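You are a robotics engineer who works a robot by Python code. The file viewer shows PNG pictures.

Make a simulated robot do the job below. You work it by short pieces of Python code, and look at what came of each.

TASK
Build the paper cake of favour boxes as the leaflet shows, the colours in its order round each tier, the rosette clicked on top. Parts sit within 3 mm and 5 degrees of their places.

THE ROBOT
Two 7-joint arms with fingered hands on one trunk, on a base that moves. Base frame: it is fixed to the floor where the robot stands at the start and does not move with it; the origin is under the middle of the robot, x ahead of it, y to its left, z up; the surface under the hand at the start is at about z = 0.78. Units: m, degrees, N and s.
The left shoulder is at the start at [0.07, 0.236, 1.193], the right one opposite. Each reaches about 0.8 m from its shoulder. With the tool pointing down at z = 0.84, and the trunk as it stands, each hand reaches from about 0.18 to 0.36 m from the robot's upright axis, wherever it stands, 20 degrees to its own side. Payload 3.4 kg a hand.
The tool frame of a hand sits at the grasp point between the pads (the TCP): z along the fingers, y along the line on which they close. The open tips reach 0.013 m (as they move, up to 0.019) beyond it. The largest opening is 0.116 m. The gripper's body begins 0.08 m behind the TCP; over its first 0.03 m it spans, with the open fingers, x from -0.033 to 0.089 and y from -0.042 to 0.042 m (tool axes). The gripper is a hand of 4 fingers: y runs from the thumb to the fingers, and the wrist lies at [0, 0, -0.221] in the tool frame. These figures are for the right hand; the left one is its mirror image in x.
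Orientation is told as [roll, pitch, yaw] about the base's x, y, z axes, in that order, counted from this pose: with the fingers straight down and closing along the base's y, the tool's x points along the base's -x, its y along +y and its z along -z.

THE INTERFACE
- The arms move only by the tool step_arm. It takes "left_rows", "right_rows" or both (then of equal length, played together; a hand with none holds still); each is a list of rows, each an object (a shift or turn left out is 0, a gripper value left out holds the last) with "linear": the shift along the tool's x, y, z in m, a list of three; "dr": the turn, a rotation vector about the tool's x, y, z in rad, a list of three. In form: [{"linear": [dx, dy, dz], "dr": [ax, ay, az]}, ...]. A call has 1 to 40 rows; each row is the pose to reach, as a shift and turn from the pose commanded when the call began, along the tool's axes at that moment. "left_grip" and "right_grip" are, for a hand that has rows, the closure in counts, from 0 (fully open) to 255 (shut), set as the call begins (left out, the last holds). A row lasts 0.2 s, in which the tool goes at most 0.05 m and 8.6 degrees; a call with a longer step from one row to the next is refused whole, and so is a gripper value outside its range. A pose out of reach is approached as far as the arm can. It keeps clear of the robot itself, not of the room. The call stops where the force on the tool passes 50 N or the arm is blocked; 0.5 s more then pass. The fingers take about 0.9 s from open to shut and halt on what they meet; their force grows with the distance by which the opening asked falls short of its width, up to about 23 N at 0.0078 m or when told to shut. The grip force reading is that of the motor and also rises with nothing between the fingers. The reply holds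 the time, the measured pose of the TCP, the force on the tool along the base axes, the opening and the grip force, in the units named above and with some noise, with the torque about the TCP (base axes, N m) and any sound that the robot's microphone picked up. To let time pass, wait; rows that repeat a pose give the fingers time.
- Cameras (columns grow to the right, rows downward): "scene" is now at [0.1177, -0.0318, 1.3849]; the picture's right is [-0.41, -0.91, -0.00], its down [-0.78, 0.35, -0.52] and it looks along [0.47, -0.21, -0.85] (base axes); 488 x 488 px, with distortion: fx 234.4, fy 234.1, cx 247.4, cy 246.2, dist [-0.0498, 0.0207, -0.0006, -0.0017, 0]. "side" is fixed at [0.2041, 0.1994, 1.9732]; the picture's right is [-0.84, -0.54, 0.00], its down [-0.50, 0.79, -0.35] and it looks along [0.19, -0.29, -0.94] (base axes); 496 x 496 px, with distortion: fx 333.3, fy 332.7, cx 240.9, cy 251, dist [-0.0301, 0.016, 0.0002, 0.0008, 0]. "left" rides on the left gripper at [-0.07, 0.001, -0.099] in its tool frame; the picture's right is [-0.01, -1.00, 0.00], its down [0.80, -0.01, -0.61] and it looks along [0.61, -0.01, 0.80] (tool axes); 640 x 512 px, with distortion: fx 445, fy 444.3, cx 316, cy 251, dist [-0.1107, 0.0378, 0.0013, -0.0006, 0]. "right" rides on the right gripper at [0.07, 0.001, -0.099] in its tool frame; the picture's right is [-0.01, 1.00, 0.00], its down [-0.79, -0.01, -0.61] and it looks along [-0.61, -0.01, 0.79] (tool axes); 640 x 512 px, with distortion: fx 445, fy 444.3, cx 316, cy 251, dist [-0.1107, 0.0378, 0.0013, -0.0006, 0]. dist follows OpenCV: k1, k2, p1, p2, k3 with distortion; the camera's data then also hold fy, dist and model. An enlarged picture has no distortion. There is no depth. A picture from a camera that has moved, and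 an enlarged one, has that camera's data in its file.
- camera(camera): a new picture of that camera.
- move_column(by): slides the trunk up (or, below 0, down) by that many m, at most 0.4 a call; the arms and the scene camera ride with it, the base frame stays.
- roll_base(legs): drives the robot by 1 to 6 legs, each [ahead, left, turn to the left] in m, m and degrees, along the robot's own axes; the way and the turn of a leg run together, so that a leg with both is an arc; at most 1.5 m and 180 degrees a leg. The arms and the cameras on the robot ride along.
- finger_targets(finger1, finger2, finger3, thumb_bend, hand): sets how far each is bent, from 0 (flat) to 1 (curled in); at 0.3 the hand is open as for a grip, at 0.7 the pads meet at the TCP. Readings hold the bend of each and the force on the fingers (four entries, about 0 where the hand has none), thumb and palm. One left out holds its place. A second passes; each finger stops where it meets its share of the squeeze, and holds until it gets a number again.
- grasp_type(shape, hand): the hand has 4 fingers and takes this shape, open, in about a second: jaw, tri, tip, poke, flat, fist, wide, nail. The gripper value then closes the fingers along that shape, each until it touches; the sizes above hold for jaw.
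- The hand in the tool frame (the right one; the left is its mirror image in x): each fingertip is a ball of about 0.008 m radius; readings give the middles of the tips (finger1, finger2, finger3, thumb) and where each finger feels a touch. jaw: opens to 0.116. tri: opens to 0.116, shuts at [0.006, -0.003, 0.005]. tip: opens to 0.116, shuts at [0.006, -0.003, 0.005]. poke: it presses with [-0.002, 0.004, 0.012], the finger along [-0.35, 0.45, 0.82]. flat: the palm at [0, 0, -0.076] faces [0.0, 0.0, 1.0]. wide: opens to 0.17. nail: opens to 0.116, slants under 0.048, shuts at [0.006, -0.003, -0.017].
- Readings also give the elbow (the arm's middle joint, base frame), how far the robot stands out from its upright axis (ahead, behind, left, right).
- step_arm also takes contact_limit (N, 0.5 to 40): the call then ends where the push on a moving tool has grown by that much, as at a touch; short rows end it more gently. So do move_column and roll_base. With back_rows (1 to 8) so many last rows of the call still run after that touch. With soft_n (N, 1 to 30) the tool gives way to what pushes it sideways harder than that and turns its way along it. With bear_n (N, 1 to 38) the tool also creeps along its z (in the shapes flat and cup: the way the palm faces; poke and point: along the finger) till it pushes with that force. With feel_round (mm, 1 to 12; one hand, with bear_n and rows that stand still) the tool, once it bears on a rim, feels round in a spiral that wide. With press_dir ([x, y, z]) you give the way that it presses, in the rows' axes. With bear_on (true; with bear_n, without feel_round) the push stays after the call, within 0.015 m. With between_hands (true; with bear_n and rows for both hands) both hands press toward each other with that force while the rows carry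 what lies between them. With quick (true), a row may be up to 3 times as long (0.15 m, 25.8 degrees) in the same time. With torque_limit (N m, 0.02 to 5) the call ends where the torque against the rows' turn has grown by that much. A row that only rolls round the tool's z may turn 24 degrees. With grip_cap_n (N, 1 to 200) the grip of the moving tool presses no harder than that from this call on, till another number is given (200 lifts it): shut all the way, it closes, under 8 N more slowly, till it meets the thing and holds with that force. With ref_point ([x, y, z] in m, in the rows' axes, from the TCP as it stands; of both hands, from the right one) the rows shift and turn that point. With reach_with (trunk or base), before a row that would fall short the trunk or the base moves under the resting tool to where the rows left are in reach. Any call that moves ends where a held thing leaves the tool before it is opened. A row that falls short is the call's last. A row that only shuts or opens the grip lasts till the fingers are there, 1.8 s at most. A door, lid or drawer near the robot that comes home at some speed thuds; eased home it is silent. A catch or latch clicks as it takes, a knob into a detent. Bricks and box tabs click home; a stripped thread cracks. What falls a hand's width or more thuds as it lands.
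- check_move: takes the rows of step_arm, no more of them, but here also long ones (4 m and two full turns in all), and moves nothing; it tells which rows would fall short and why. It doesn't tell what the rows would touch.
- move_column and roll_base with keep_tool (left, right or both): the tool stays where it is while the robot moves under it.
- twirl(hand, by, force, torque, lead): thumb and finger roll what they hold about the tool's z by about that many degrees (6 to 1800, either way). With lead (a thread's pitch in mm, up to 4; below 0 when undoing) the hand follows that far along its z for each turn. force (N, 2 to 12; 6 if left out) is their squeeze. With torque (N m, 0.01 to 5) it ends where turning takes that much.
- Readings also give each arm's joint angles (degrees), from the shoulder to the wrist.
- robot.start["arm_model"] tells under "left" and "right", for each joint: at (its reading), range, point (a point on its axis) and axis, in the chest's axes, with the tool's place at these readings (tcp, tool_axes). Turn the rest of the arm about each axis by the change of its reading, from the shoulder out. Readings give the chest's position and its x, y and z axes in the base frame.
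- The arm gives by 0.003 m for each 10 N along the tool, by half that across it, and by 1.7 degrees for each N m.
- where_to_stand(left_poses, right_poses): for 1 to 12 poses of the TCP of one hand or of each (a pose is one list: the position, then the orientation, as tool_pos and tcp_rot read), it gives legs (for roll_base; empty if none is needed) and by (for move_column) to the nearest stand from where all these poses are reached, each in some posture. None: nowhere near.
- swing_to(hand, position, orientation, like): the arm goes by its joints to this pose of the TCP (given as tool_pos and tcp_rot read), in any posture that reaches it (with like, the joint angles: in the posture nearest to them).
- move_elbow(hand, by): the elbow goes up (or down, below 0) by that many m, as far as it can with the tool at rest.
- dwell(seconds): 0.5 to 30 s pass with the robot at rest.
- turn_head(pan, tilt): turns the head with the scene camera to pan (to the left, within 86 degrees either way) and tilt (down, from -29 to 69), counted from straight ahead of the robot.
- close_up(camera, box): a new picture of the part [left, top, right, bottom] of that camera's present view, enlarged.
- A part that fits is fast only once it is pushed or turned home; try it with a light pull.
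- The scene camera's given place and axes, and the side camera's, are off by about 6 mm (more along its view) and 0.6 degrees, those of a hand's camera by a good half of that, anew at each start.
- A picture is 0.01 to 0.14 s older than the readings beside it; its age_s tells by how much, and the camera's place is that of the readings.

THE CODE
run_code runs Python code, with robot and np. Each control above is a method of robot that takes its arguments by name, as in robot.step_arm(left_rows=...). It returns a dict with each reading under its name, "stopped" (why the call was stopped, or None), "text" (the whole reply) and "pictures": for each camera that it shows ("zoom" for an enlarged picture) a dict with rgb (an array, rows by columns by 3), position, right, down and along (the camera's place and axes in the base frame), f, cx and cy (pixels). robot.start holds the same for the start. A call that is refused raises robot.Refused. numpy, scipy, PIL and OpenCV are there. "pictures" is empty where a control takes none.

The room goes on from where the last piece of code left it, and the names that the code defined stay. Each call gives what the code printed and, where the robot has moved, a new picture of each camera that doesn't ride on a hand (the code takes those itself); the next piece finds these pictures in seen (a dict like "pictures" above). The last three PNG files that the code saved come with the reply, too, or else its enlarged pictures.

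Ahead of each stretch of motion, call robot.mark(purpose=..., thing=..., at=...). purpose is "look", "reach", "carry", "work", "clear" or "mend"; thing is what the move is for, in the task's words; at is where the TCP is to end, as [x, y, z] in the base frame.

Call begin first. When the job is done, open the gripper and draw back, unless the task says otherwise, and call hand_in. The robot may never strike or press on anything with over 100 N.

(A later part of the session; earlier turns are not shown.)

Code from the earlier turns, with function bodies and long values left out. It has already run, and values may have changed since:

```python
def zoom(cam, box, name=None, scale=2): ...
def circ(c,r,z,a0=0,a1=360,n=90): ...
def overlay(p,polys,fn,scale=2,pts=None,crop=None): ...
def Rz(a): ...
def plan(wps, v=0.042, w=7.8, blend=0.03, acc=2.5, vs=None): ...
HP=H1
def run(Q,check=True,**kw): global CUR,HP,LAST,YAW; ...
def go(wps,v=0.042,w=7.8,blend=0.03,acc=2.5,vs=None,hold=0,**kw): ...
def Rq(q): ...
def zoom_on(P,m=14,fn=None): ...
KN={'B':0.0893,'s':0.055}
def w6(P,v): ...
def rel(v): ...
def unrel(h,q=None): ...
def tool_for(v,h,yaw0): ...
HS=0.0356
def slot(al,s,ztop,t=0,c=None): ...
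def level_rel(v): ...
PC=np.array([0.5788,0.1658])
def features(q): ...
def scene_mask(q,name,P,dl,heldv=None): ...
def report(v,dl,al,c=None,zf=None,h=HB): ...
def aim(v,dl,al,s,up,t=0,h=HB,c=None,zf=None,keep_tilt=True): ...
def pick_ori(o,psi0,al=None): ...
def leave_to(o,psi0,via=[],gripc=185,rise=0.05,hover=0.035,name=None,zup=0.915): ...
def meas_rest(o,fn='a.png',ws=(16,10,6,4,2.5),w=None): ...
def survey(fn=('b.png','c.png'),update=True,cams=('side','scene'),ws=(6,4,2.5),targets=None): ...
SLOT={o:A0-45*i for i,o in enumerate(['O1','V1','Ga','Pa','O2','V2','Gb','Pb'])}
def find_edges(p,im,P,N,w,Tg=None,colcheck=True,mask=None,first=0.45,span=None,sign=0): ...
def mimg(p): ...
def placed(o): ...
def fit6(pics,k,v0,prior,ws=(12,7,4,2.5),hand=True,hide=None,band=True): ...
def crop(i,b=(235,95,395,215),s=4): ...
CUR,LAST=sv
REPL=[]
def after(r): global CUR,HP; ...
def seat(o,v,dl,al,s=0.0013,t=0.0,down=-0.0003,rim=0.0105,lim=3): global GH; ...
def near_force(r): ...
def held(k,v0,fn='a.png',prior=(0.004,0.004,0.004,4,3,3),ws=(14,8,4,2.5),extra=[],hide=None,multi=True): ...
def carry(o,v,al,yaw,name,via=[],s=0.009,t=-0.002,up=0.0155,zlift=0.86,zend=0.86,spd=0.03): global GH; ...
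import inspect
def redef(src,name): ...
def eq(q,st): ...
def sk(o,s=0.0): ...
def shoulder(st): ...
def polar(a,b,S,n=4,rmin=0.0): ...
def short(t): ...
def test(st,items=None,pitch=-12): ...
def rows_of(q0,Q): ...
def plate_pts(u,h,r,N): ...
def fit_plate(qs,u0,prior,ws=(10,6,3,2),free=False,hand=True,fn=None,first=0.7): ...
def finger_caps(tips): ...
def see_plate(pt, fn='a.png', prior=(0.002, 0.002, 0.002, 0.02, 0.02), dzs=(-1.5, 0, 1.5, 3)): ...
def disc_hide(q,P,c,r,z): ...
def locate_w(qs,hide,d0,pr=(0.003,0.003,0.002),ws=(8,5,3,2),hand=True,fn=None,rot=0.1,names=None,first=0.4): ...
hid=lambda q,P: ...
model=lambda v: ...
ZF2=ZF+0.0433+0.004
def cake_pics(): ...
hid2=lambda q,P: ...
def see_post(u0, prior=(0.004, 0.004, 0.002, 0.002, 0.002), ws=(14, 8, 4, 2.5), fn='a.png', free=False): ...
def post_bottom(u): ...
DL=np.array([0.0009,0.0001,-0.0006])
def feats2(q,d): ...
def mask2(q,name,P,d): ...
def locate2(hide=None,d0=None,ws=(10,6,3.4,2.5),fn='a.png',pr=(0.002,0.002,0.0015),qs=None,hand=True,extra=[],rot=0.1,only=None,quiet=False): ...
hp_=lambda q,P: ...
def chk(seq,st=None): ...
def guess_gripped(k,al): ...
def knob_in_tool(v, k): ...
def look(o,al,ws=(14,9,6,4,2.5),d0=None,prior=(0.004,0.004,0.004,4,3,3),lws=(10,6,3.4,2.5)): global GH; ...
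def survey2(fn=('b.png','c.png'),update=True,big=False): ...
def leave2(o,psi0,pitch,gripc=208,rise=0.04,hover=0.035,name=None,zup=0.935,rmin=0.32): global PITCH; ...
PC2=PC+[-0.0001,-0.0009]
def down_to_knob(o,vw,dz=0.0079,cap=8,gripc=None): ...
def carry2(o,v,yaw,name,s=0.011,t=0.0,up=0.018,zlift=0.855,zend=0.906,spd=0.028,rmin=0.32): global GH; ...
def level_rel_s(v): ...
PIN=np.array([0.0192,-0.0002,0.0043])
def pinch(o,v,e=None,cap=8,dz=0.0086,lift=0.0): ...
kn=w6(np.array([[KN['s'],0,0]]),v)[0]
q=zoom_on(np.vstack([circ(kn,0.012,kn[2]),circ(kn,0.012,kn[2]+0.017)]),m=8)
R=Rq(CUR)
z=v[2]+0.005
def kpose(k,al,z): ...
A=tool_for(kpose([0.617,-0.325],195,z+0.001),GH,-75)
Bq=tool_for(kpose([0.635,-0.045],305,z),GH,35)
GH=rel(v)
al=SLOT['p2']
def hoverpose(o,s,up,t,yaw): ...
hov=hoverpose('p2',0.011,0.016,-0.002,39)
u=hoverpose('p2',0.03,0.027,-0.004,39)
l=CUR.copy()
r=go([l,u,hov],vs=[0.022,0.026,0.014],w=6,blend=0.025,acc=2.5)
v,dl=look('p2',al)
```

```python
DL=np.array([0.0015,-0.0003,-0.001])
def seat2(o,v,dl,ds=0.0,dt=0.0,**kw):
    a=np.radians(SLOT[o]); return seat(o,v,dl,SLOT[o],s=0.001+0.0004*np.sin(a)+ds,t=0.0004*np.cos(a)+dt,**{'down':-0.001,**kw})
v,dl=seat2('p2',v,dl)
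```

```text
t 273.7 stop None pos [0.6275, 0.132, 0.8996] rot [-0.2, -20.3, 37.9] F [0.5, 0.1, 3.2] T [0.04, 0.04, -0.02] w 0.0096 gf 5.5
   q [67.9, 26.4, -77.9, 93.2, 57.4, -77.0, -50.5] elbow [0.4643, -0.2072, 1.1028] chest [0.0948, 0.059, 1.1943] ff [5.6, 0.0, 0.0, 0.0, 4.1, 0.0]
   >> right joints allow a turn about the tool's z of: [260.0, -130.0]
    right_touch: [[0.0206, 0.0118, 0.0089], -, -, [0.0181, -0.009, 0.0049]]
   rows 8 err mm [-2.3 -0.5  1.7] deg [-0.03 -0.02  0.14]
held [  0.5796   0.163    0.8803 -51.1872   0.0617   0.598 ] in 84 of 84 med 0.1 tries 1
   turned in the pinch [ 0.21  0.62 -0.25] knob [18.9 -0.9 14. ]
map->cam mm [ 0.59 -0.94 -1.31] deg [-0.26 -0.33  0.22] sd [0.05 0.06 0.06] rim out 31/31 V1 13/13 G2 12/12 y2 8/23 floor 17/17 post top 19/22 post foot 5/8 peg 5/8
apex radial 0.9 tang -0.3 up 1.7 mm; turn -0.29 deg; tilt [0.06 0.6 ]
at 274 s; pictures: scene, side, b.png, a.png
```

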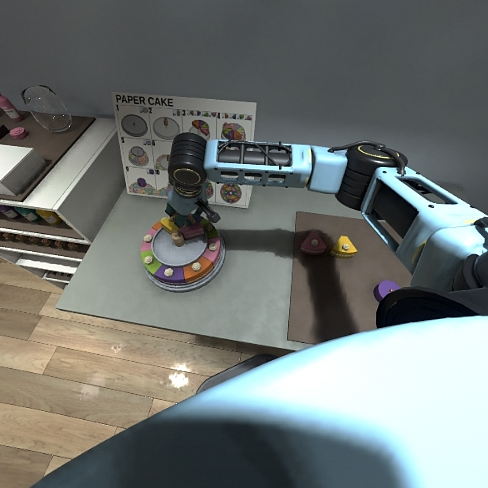

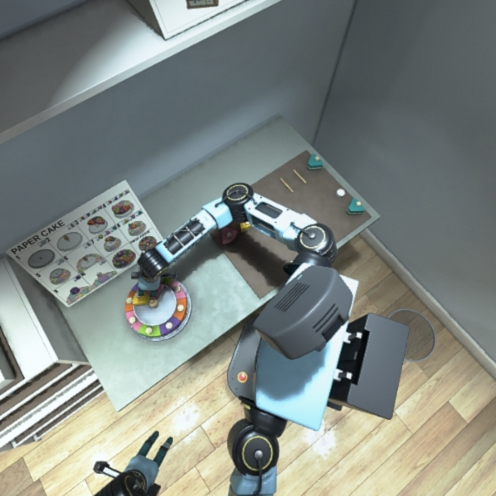

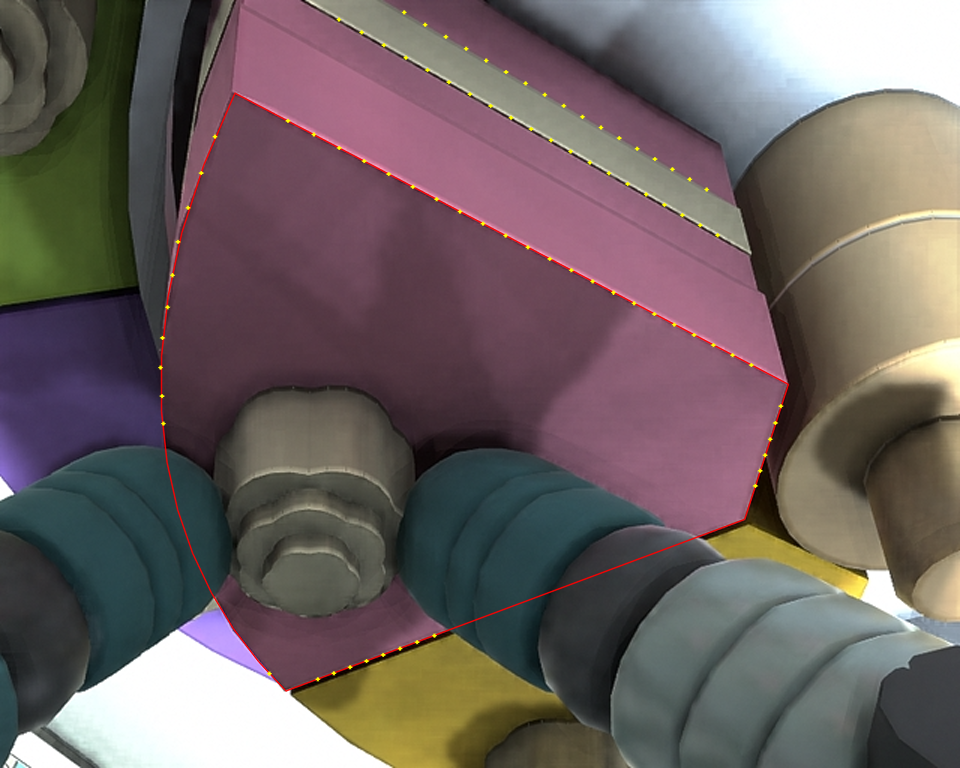

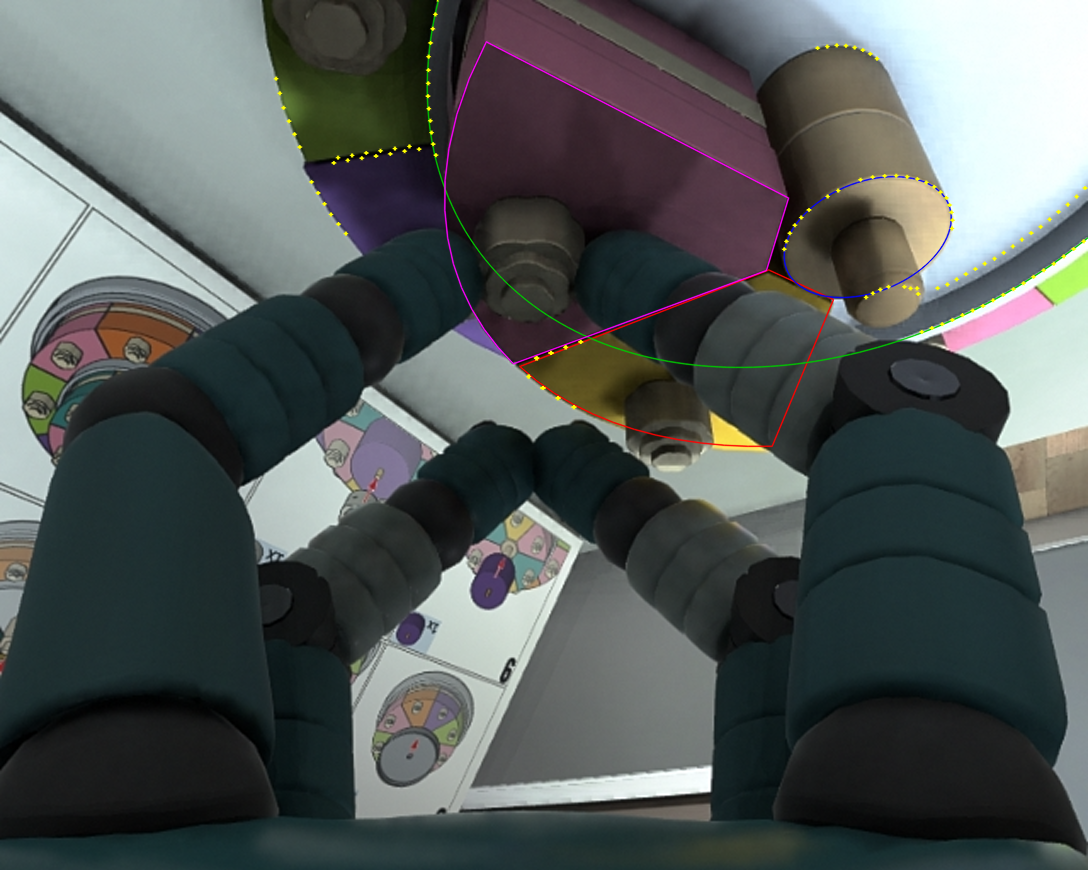

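```python
placed('p2')
r=leave2('t1',-21.5,-20,gripc=214,name='small teal wedge',zup=0.942)
vw=meas_rest('t1'); _=survey2(fn=('b.png',None))
```

```text
t 280.9 stop None pos [0.4091, -0.6762, 0.8657] rot [0.4, -20.3, -21.9] F [-0.1, 0.5, -0.1] T [0.02, 0.0, -0.02] w 0.0279 gf 0.1
   q [78.3, 116.3, -113.0, 64.2, 123.3, -45.0, -121.9] elbow [0.1638, -0.4299, 1.2046] chest [0.0934, 0.0567, 1.1955] ff [0.0, 0.1, 0.0, 0.0, 0.1, 0.2]
   >> right joints allow a turn about the tool's z of: [310.0, -50.0]
   rows 27 err mm [ 0.9  0.7 -3.7] deg [-0.37  0.44 -0.34]
held [   0.4129   -0.6209    0.825  -111.92      0.2247   -0.0874] in 70 of 72 med 0.38 tries 1
   from map mm [ 0.1 -0.3  0.9] deg -0.32
side cake shift [-0.22  0.28] small plate - PC [-0.21 -0.35]
   y2 radial 0.8 tang 1.0 (knob 0.3) turn -0.68 in 104 of 104
   p2 radial -0.3 tang 0.4 (knob -0.3) turn -0.72 in 103 of 105
scene cake shift [0.34 0.2 ] small plate - PC [-0.33 -0.48]
   y2 radial 0.8 tang 1.0 (knob 0.2) turn -0.80 in 92 of 92
   p2 radial -0.4 tang 0.5 (knob -0.5) turn -1.00 in 100 of 103
at 281 s; pictures: scene, side, a.png, b.png
```

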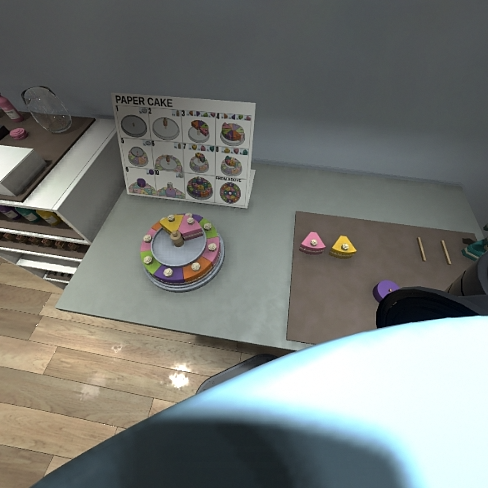

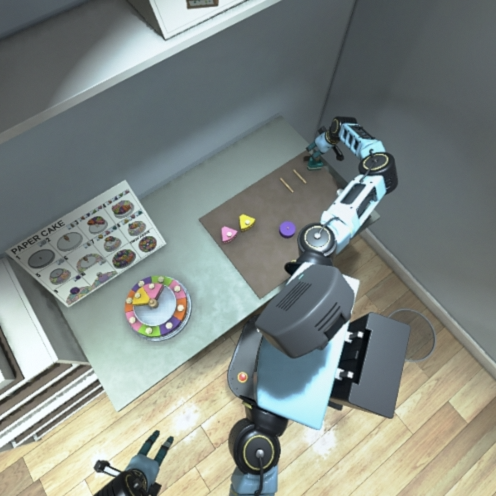

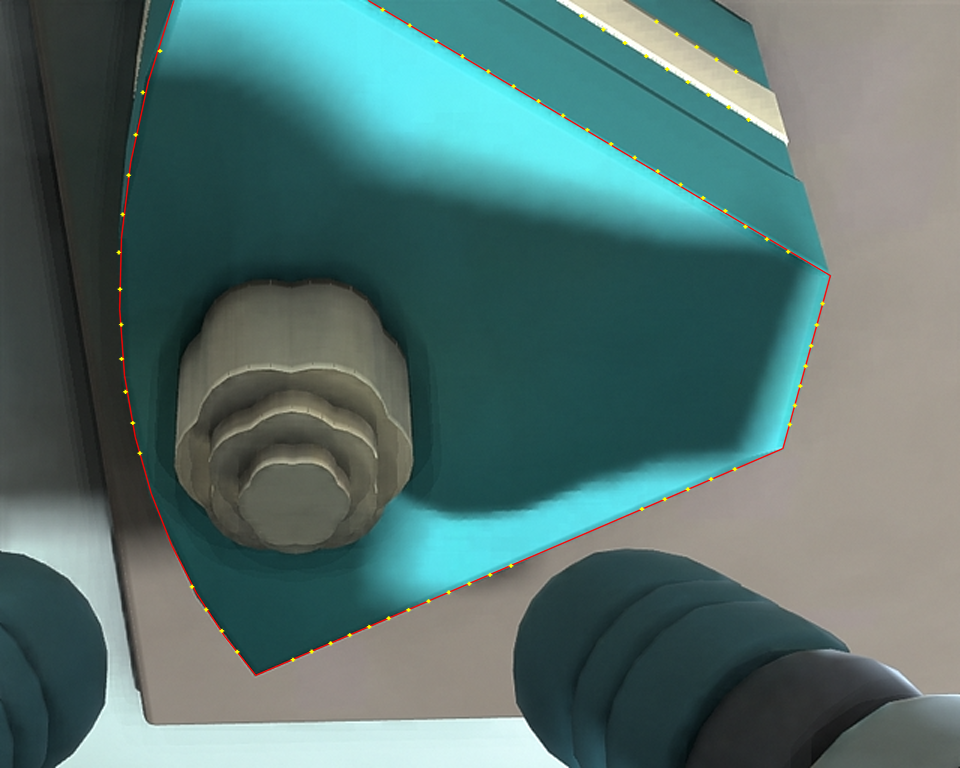

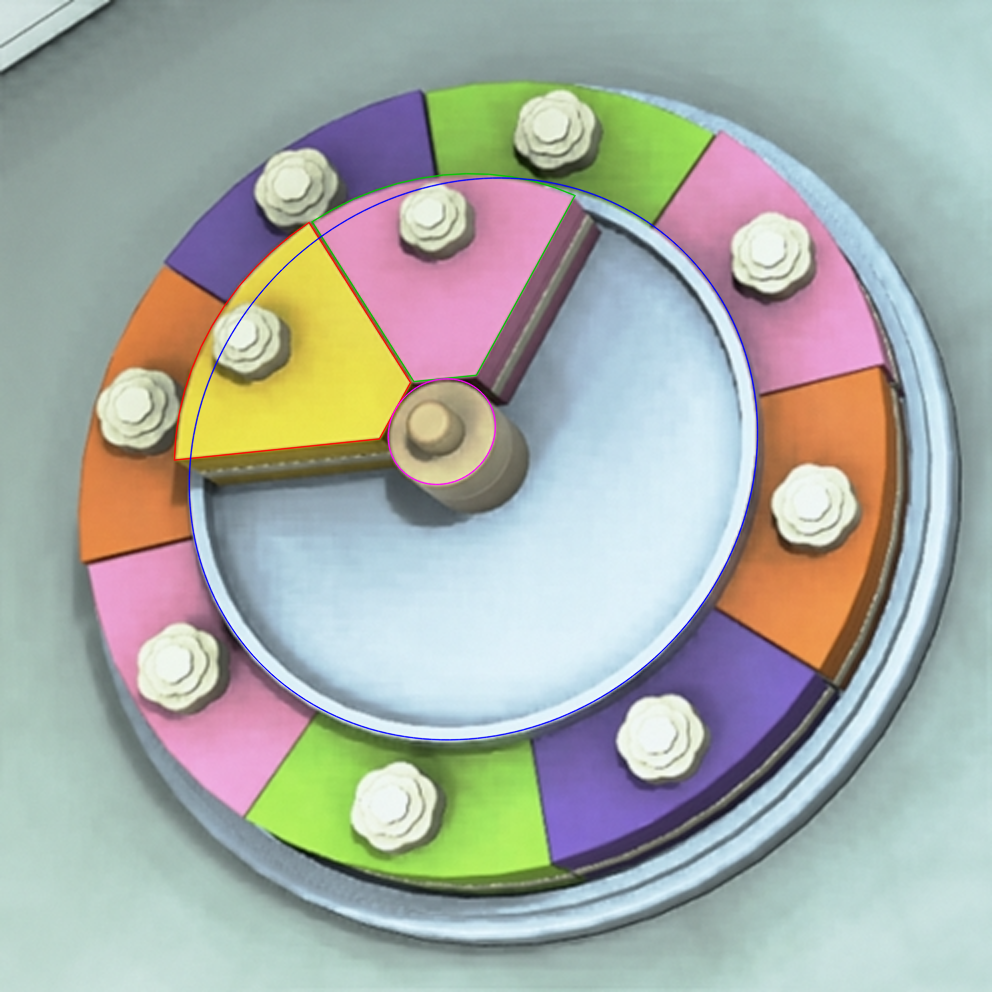

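```python
PC2=PC+[-0.00027,-0.00042]; KN['s']=0.0545
src=inspect.getsource(survey2).replace("    out={}\n","    global PC2\n    out={}; cs=[]\n").replace("polys=[]\n","polys=[]; cs.append(PC2+d2[:2]-dq[:2])\n",1).replace("np.r_[u[:2]-PC2,0]","np.r_[u[:2]-cs[-1],0]").replace("-[*PC2,0])","-[*cs[-1],0])").replace("    if update:\n","    if update:\n        PC2=np.mean(cs,0)\n")
redef(src,'survey2')
v,e=down_to_knob('t1',vw,dz=0.0098,cap=7); print(LAST['right_fingertips'])
```

```text
t 282.2 stop None pos [0.4077, -0.678, 0.8459] rot [-0.1, -19.9, -21.8] F [0.1, 0.5, 1.9] T [0.05, -0.01, -0.01] w 0.0279 gf 0.1
   q [81.3, 114.0, -118.7, 61.6, 125.2, -42.9, -123.6] elbow [0.1734, -0.4321, 1.1946] chest [0.0933, 0.0572, 1.1955] ff [1.9, 0.0, 0.0, 0.1, 0.0, 0.0]
   >> right joints allow a turn about the tool's z of: [310.0, -50.0]
    right_touch: [[0.0228, 0.024, 0.0141], -, -, -]
   rows 4 err mm [-0.1 -1.7 -0.4] deg [ 0.13 -0.18  0.17]
held [   0.413    -0.6219    0.8241 -111.5221    0.1479   -0.0817] in 84 of 91 med 0.19 tries 1
   tips from knob foot mm (across, along, up) [-0.4 -0.7 10.3]
[[0.0191, 0.0219, 0.0049], [-0.02, 0.0211, 0.0039], [-0.0188, -0.0225, 0.0041], [0.0192, -0.0209, 0.0046]]
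at 282 s; pictures: scene, side, a.png
```

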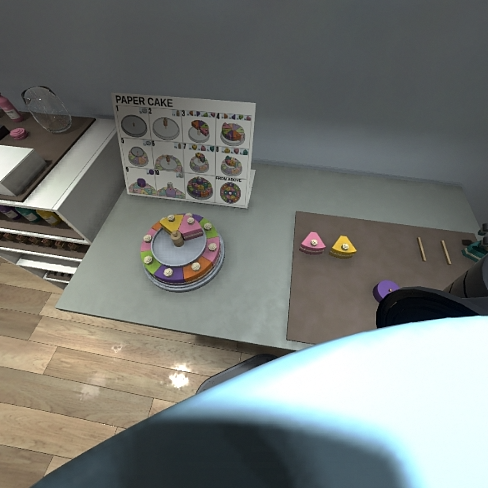

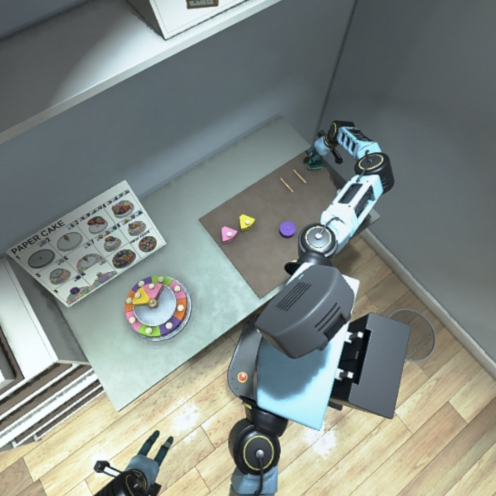

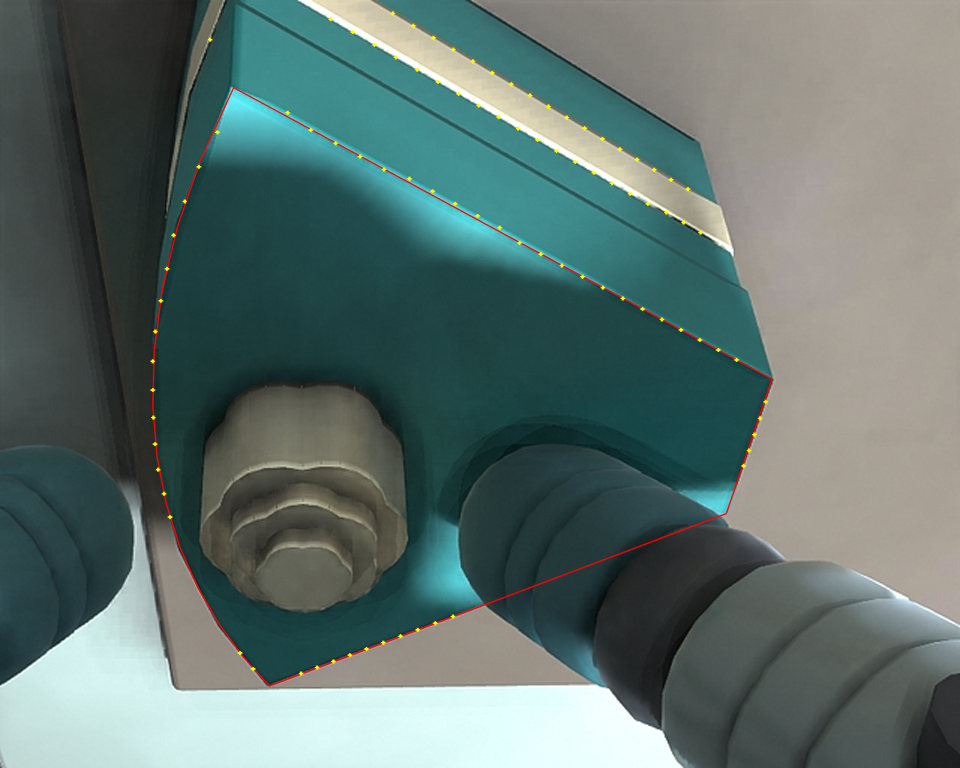

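```python
def refit_touch(v,up=0.0095):
    v0=v.copy(); v0[2]=(CUR[:3]+Rq(CUR)@PIN)[2]-up; ray=HP['position']-v[:3]; v0[:2]+=ray[:2]/ray[2]*(v0[2]-v[2])
    v=held('s',v0,'a.png',prior=(0.003,0.003,0.00003,2,0.15,0.15),ws=(6,4,2.5)); kn=w6(np.array([[KN['s'],0,0]]),v)[0]
    e=Rz(CUR[3]).T@(CUR[:3]+Rq(CUR)@PIN-kn); print('   tips from knob foot mm (across, along, up)',np.round(e*1000,1)); return v,e
v2,e2=refit_touch(v)
```

```text
held [   0.4126   -0.6217    0.8249 -111.4291    0.2069    0.1999] in 70 of 91 med 0.45 tries 1
   tips from knob foot mm (across, along, up) [-0.1 -0.7  9.7]
at 282 s; pictures: a.png
```

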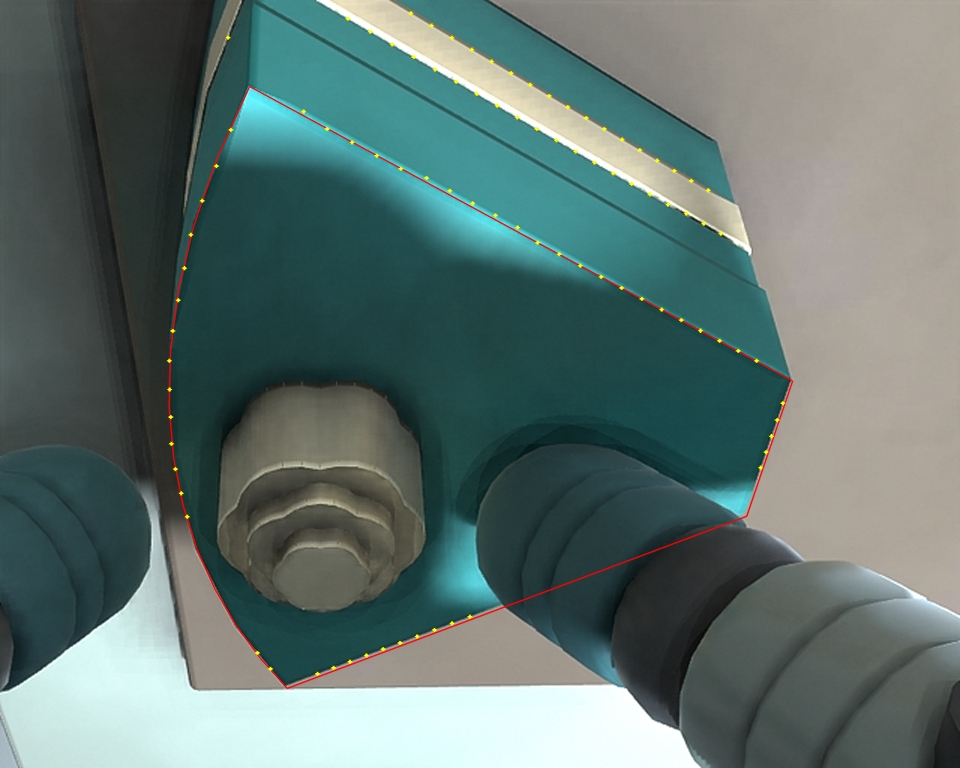

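```python
v,r=pinch('t1',v,np.array([-0.0002,-0.0004,0.0098]),cap=7,dz=0.0092)
```

```text
t 283.8 stop None pos [0.408, -0.6754, 0.8442] rot [-0.1, -19.8, -21.8] F [0.5, 1.1, 1.6] T [0.04, 0.0, -0.02] w 0.0102 gf 3.7
   q [81.1, 114.0, -118.5, 61.9, 125.0, -42.9, -123.3] elbow [0.1749, -0.4332, 1.197] chest [0.0933, 0.0571, 1.1955] ff [8.1, 0.0, 0.2, 0.1, 6.6, 0.0]
   >> right joints allow a turn about the tool's z of: [310.0, -50.0]
    right_touch: [[0.0202, 0.0072, 0.0066], -, -, [0.0178, -0.0108, 0.0049]]
held [   0.4098   -0.6221    0.8258 -110.4059    0.4096   -0.2264] in 64 of 64 med 0.15 tries 1
knob in tool [18.9 -1.6 12.9] 6.6
at 284 s; pictures: scene, side, a.png
```

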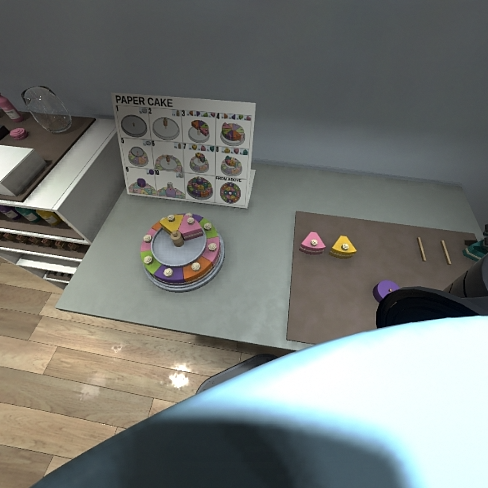

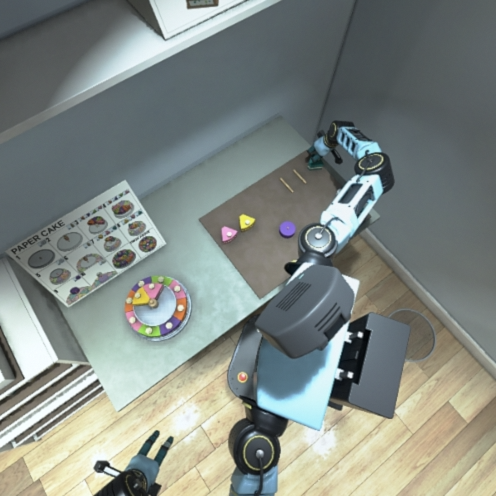

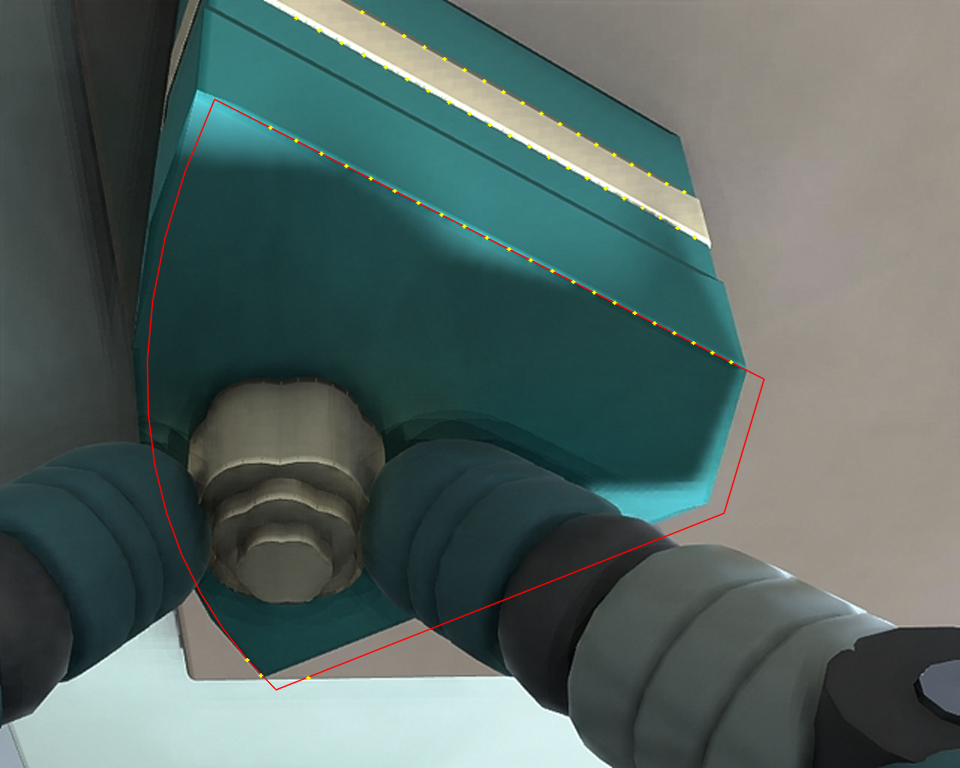

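```python
def guess_gripped(k,al):
    t=LAST['right_fingertips']; y=(t[0][1]+t[3][1])/2; hgt=0.0082+0.0012*min(1,abs(CUR[5])/20)
    u=np.r_[0,0,0,al,0,0.]; u[:3]=CUR[:3]+Rq(CUR)@[0.019,y-0.0003,0.0045]-[0,0,hgt]-w6(np.array([[KN[k],0,0]]),u)[0]; return u
src=inspect.getsource(held).replace("(80 if k=='B' else 60)","(80 if k=='B' else 82)"); redef(src,'held')
print(LAST['right_fingertips'])
v=held('s',guess_gripped('s',-111),'a.png',ws=(10,6,4,2.5),prior=(0.003,0.003,0.002,2,0.15,0.15)); print('knob in tool',np.round(knob_in_tool(v,'s')*1000,1))
```

```text
[[0.0196, 0.0119, 0.0049], [-0.0194, 0.0053, 0.0045], [-0.0189, -0.0059, 0.0036], [0.0189, -0.0168, 0.0051]]
held [   0.4097   -0.6233    0.8242 -110.4921    0.0418   -0.0896] in 81 of 84 med 0.21 tries 10
knob in tool [18.6 -2.8 14.6]
at 284 s; pictures: a.png
```

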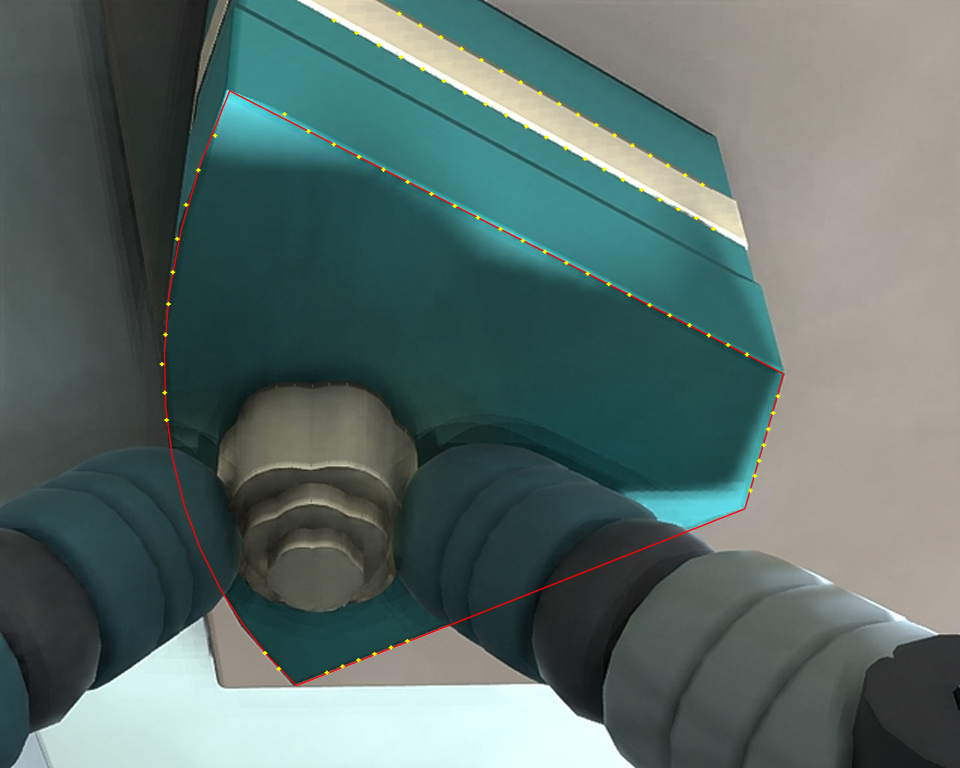

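```python
v,dl=carry2('t1',v,-21,'small teal wedge',s=0.013,t=-0.003,up=0.018,zlift=0.835,zend=0.886,spd=0.028)
```

```text
rows 36
t 292.6 stop None pos [0.5695, 0.0991, 0.9169] rot [-0.4, -19.9, -22.2] F [0.1, -0.2, -0.4] T [0.02, -0.02, 0.01] w 0.011 gf 3.0
   q [69.6, 20.4, -80.4, 100.6, 52.8, -102.7, 18.8] elbow [0.4685, -0.1752, 1.1066] chest [0.0948, 0.0583, 1.1938] ff [2.9, 0.0, 0.0, 0.1, 3.1, 0.1]
   >> right joints allow a turn about the tool's z of: [170.0, -200.0]
    right_touch: [[0.0188, 0.0052, 0.0062], -, -, [0.0176, -0.0109, 0.0051]]
   rows 36 err mm [ 1.9 -2.2  0.5] deg [-0.09 -0.15  0.02]
held [   0.5744    0.1536    0.8901 -108.498    -0.7145   -6.2651] in 19 of 26 med 0.84 tries 10
   turned in the pinch [-0.55 -6.14  2.5 ] knob [17.1 -0.7 16. ]
map->cam mm [ 1.67 -1.4   0.43] deg [-0.14 -0.02 -0.22] sd [0.08 0.04 0.09] P2 4/10 rim out 3/3 rim in 4/4 floor 6/6 post top 35/38 post foot 15/18 peg 11/12 y2 22/22 p2 6/7
apex radial 11.8 tang -1.7 up 9.8 mm; turn 2.40 deg; tilt [-0.71 -6.27]
at 293 s; pictures: scene, side, b.png, a.png
```

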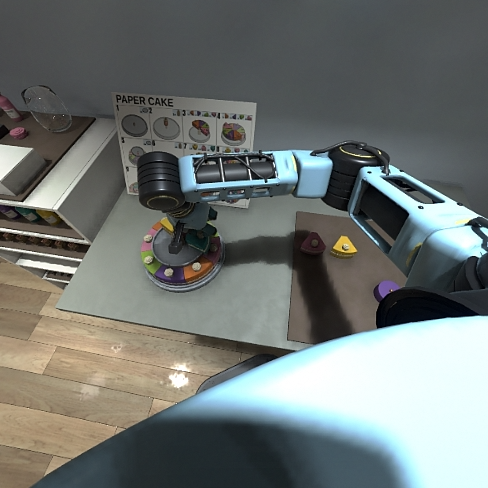

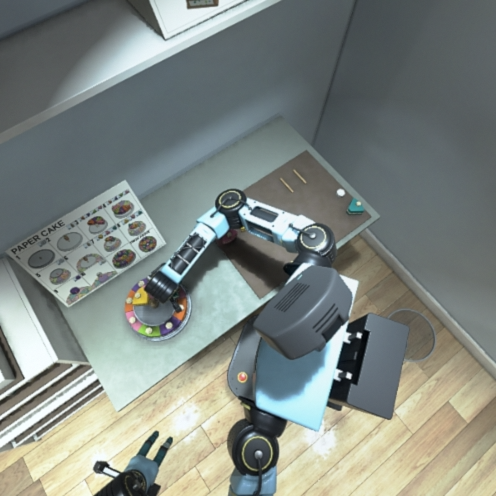

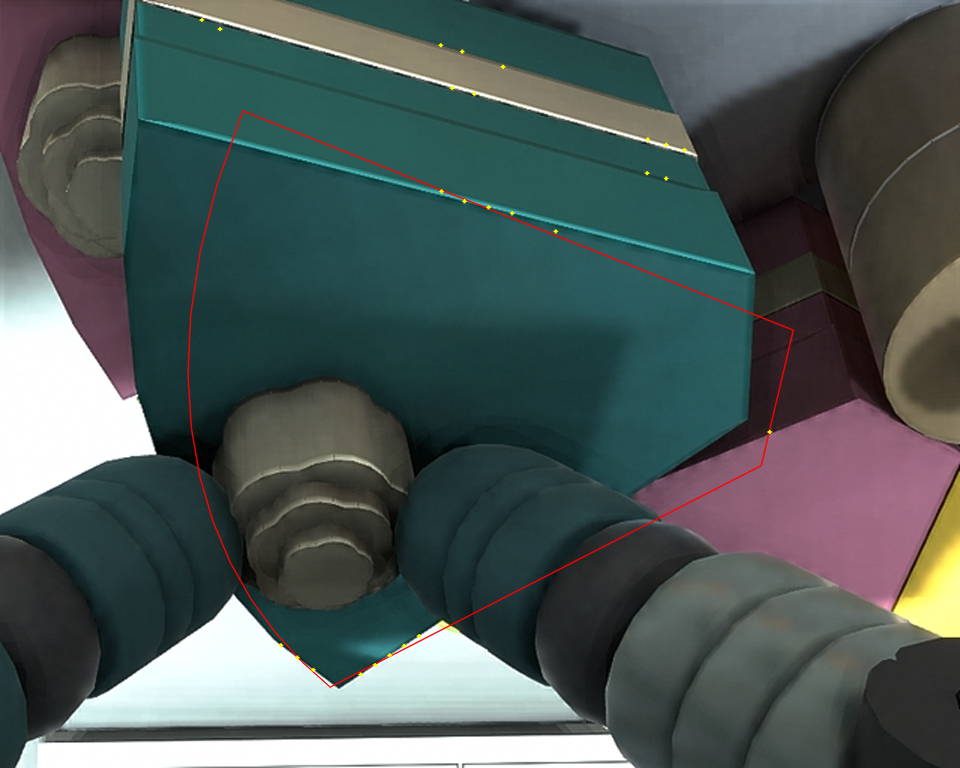

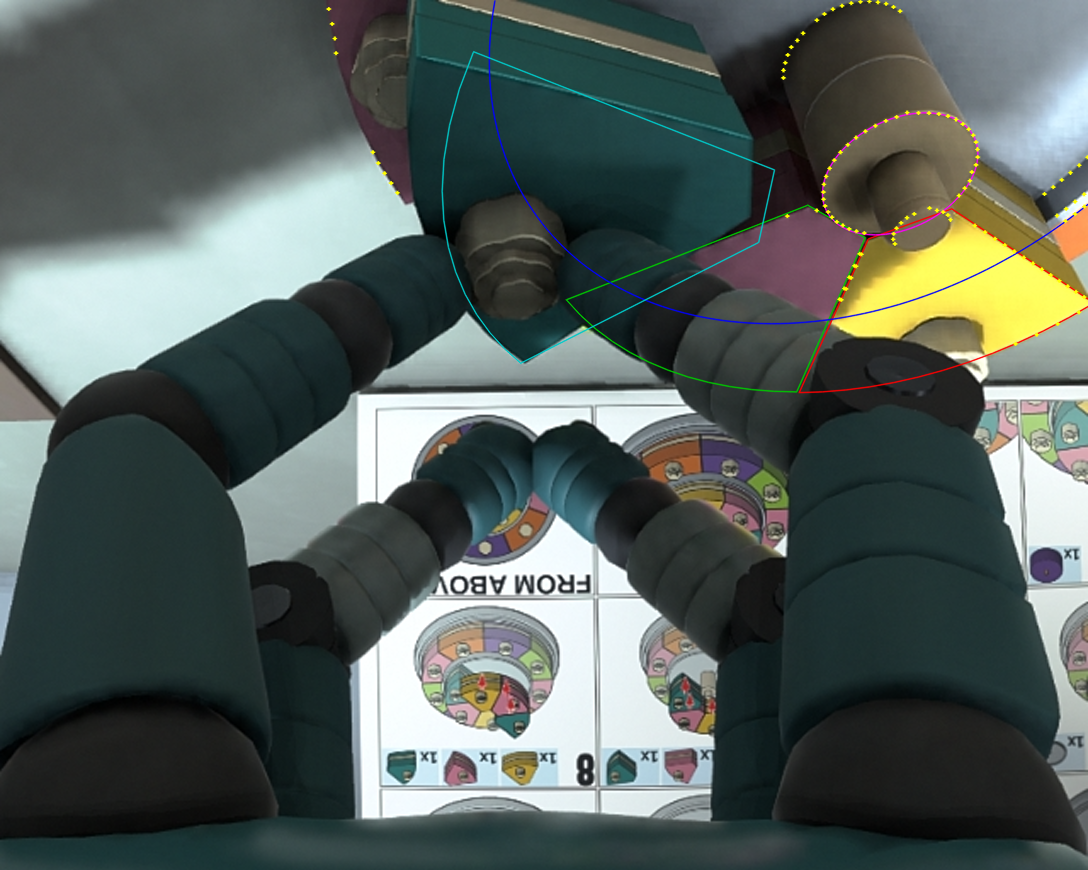

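```python
def refit_turn(o,das=(-24,-20,-16,-12,-8,-4,0,4,8,12,16,20,24),fn='b.png',al0=None):
    g=guess_gripped('s',CUR[3]+90+180*np.round((SLOT[o]-CUR[3]-90)/180) if al0 is None else al0); kn=np.array([[KN['s'],0,0]]); K=w6(kn,g)[0]
    q=zoom_on(np.vstack([circ(K,0.047,K[2]),circ(K,0.04,K[2]-0.02)]),m=6); fs=[]
    for da in das:
        u=g.copy(); u[3]+=da; u[:3]+=K-w6(kn,u)[0]
        try: fs.append(fit6([q],'s',u,(0.003,0.003,0.002,3,2,2),(12,8,5,3,2.5)))
        except ValueError: pass
    f=max(fs,key=lambda f:f[1]); print([x[1] for x in fs]); return held('s',f[0],fn,ws=(6,4,2.5),multi=False)
v=refit_turn('t1'); GH=rel(v); v,dl=look('t1',SLOT['t1'],ws=(4,2.5),d0=dl,lws=(6,3.4,2.5)); print(LAST['right_fingertips'])
z=zoom('scene',[160,205,230,275],'c.png')
```

```text
[6, 4, 6, 20, 31, 92, 92, 92, 92, 14]
held [   0.5657    0.1528    0.8904 -101.3565   -0.8363   -6.9878] in 80 of 80 med 0.04 tries 1
held [   0.5657    0.1528    0.8904 -101.3516   -0.8325   -6.9751] in 80 of 80 med 0.05 tries 10
   turned in the pinch [0.   0.01 0.01] knob [18.2 -3.8 15. ]
map->cam mm [ 1.64 -1.42  0.47] deg [-0.16 -0.03 -0.22] sd [0.09 0.04 0.09] P2 5/10 rim out 3/3 rim in 4/4 floor 6/6 post top 35/38 post foot 15/18 peg 11/12 y2 22/22 p2 6/9
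apex radial 15.6 tang -9.5 up 10.1 mm; turn 9.55 deg; tilt [-0.83 -6.98]
[[0.0196, 0.0119, 0.0049], [-0.0193, 0.007, 0.0043], [-0.0191, -0.0068, 0.0037], [0.0179, -0.0165, 0.0043]]
at 293 s; pictures: b.png, a.png, c.png
```

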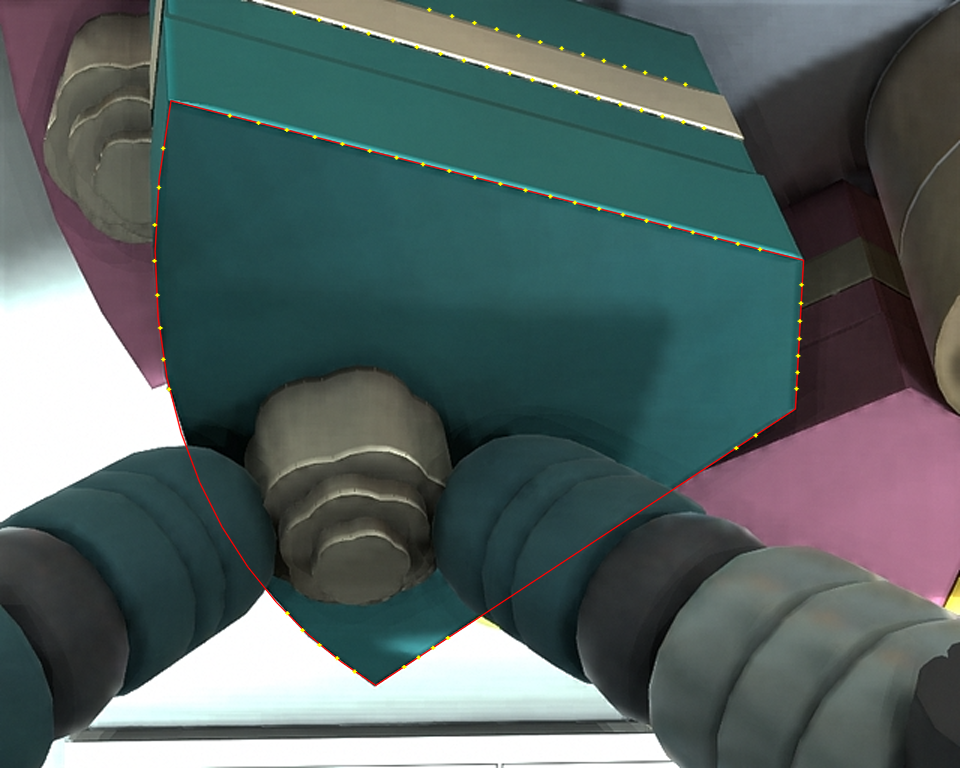

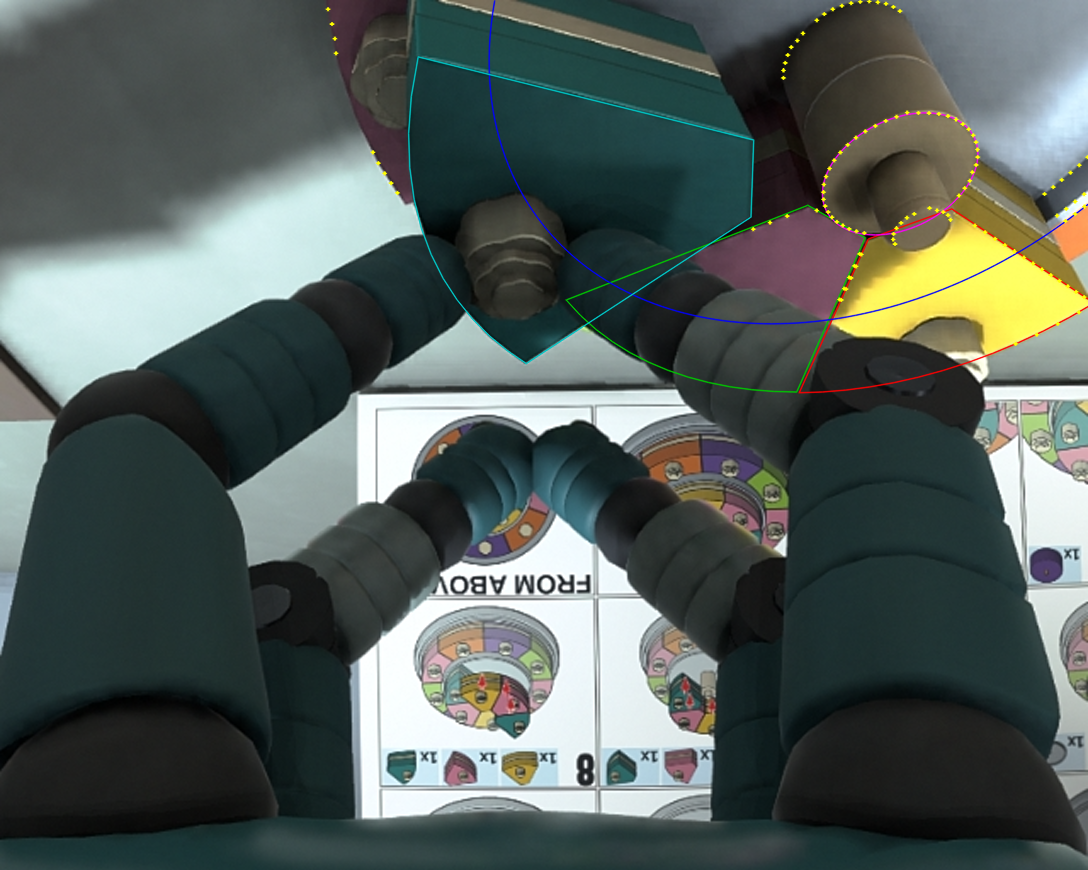

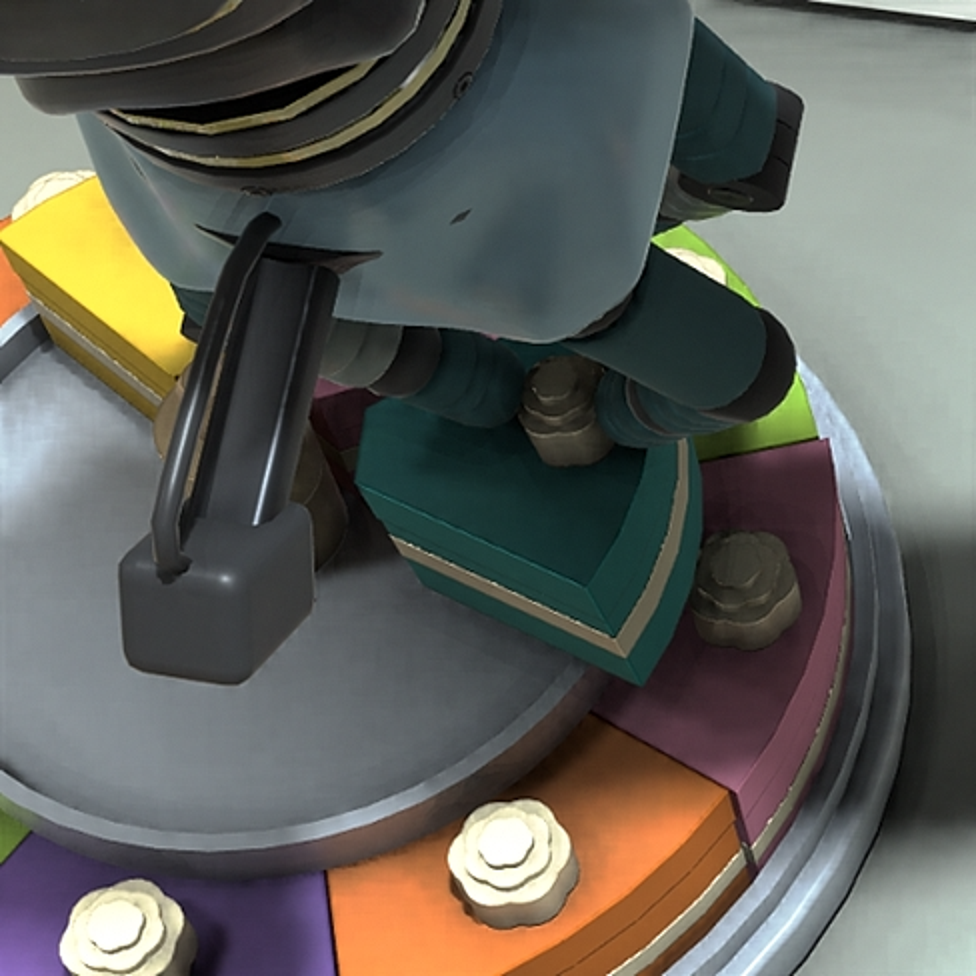

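```python
GH=rel(v); a=aim(v,dl,SLOT['t1'],0.0035,0.0108,-0.001,keep_tilt=False,h=HS,c=PC2,zf=ZF2); print(a,CUR)
r=run(plan([CUR,a],v=0.004,w=2.2,acc=1.5),contact_limit=3)
v,dl=look('t1',SLOT['t1'],ws=(10,6,4,2.5),d0=dl,lws=(8,5,3.4,2.5))
```

```text
[  0.5726   0.1029   0.9125 -34.1461   7.0007 -19.0431] [  0.5709   0.0975   0.9182 -22.1867  -0.4142 -19.6859]
t 294.8 stop None pos [0.572, 0.1043, 0.912] rot [7.2, -19.2, -34.0] F [-0.4, -0.1, -0.2] T [-0.02, 0.01, 0.03] w 0.011 gf 3.1
   q [66.7, 21.4, -78.8, 102.3, 48.8, -100.4, 29.3] elbow [0.4656, -0.1822, 1.0924] chest [0.0948, 0.0582, 1.1938] ff [3.0, 0.1, 0.1, 0.0, 3.4, 0.0]
   >> right joints allow a turn about the tool's z of: [170.0, -210.0]
    right_touch: [[0.0197, 0.0051, 0.0059], -, -, [0.0173, -0.0107, 0.0047]]
   rows 8 err mm [-0.3  2.5 -0.5] deg [ 0.06  0.31 -0.14]
held [   0.5773    0.1634    0.8898 -110.4967    0.1008   -0.662 ] in 77 of 77 med 0.1 tries 10
   turned in the pinch [-0.1  -0.92  0.25] knob [18.1 -2.7 15.6]
map->cam mm [1.05 0.58 0.14] deg [-0.16 -0.16 -0.18] sd [0.08 0.03 0.07] rim out 12/12 P2 3/12 rim in 8/8 floor 10/10 post top 31/35 post foot 3/4 peg 11/11 O1 3/3 y2 26/26 p2 3/8
apex radial 3.1 tang -1.2 up 9.7 mm; turn 0.40 deg; tilt [ 0.1  -0.66]
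at 295 s; pictures: scene, side, b.png, a.png
```

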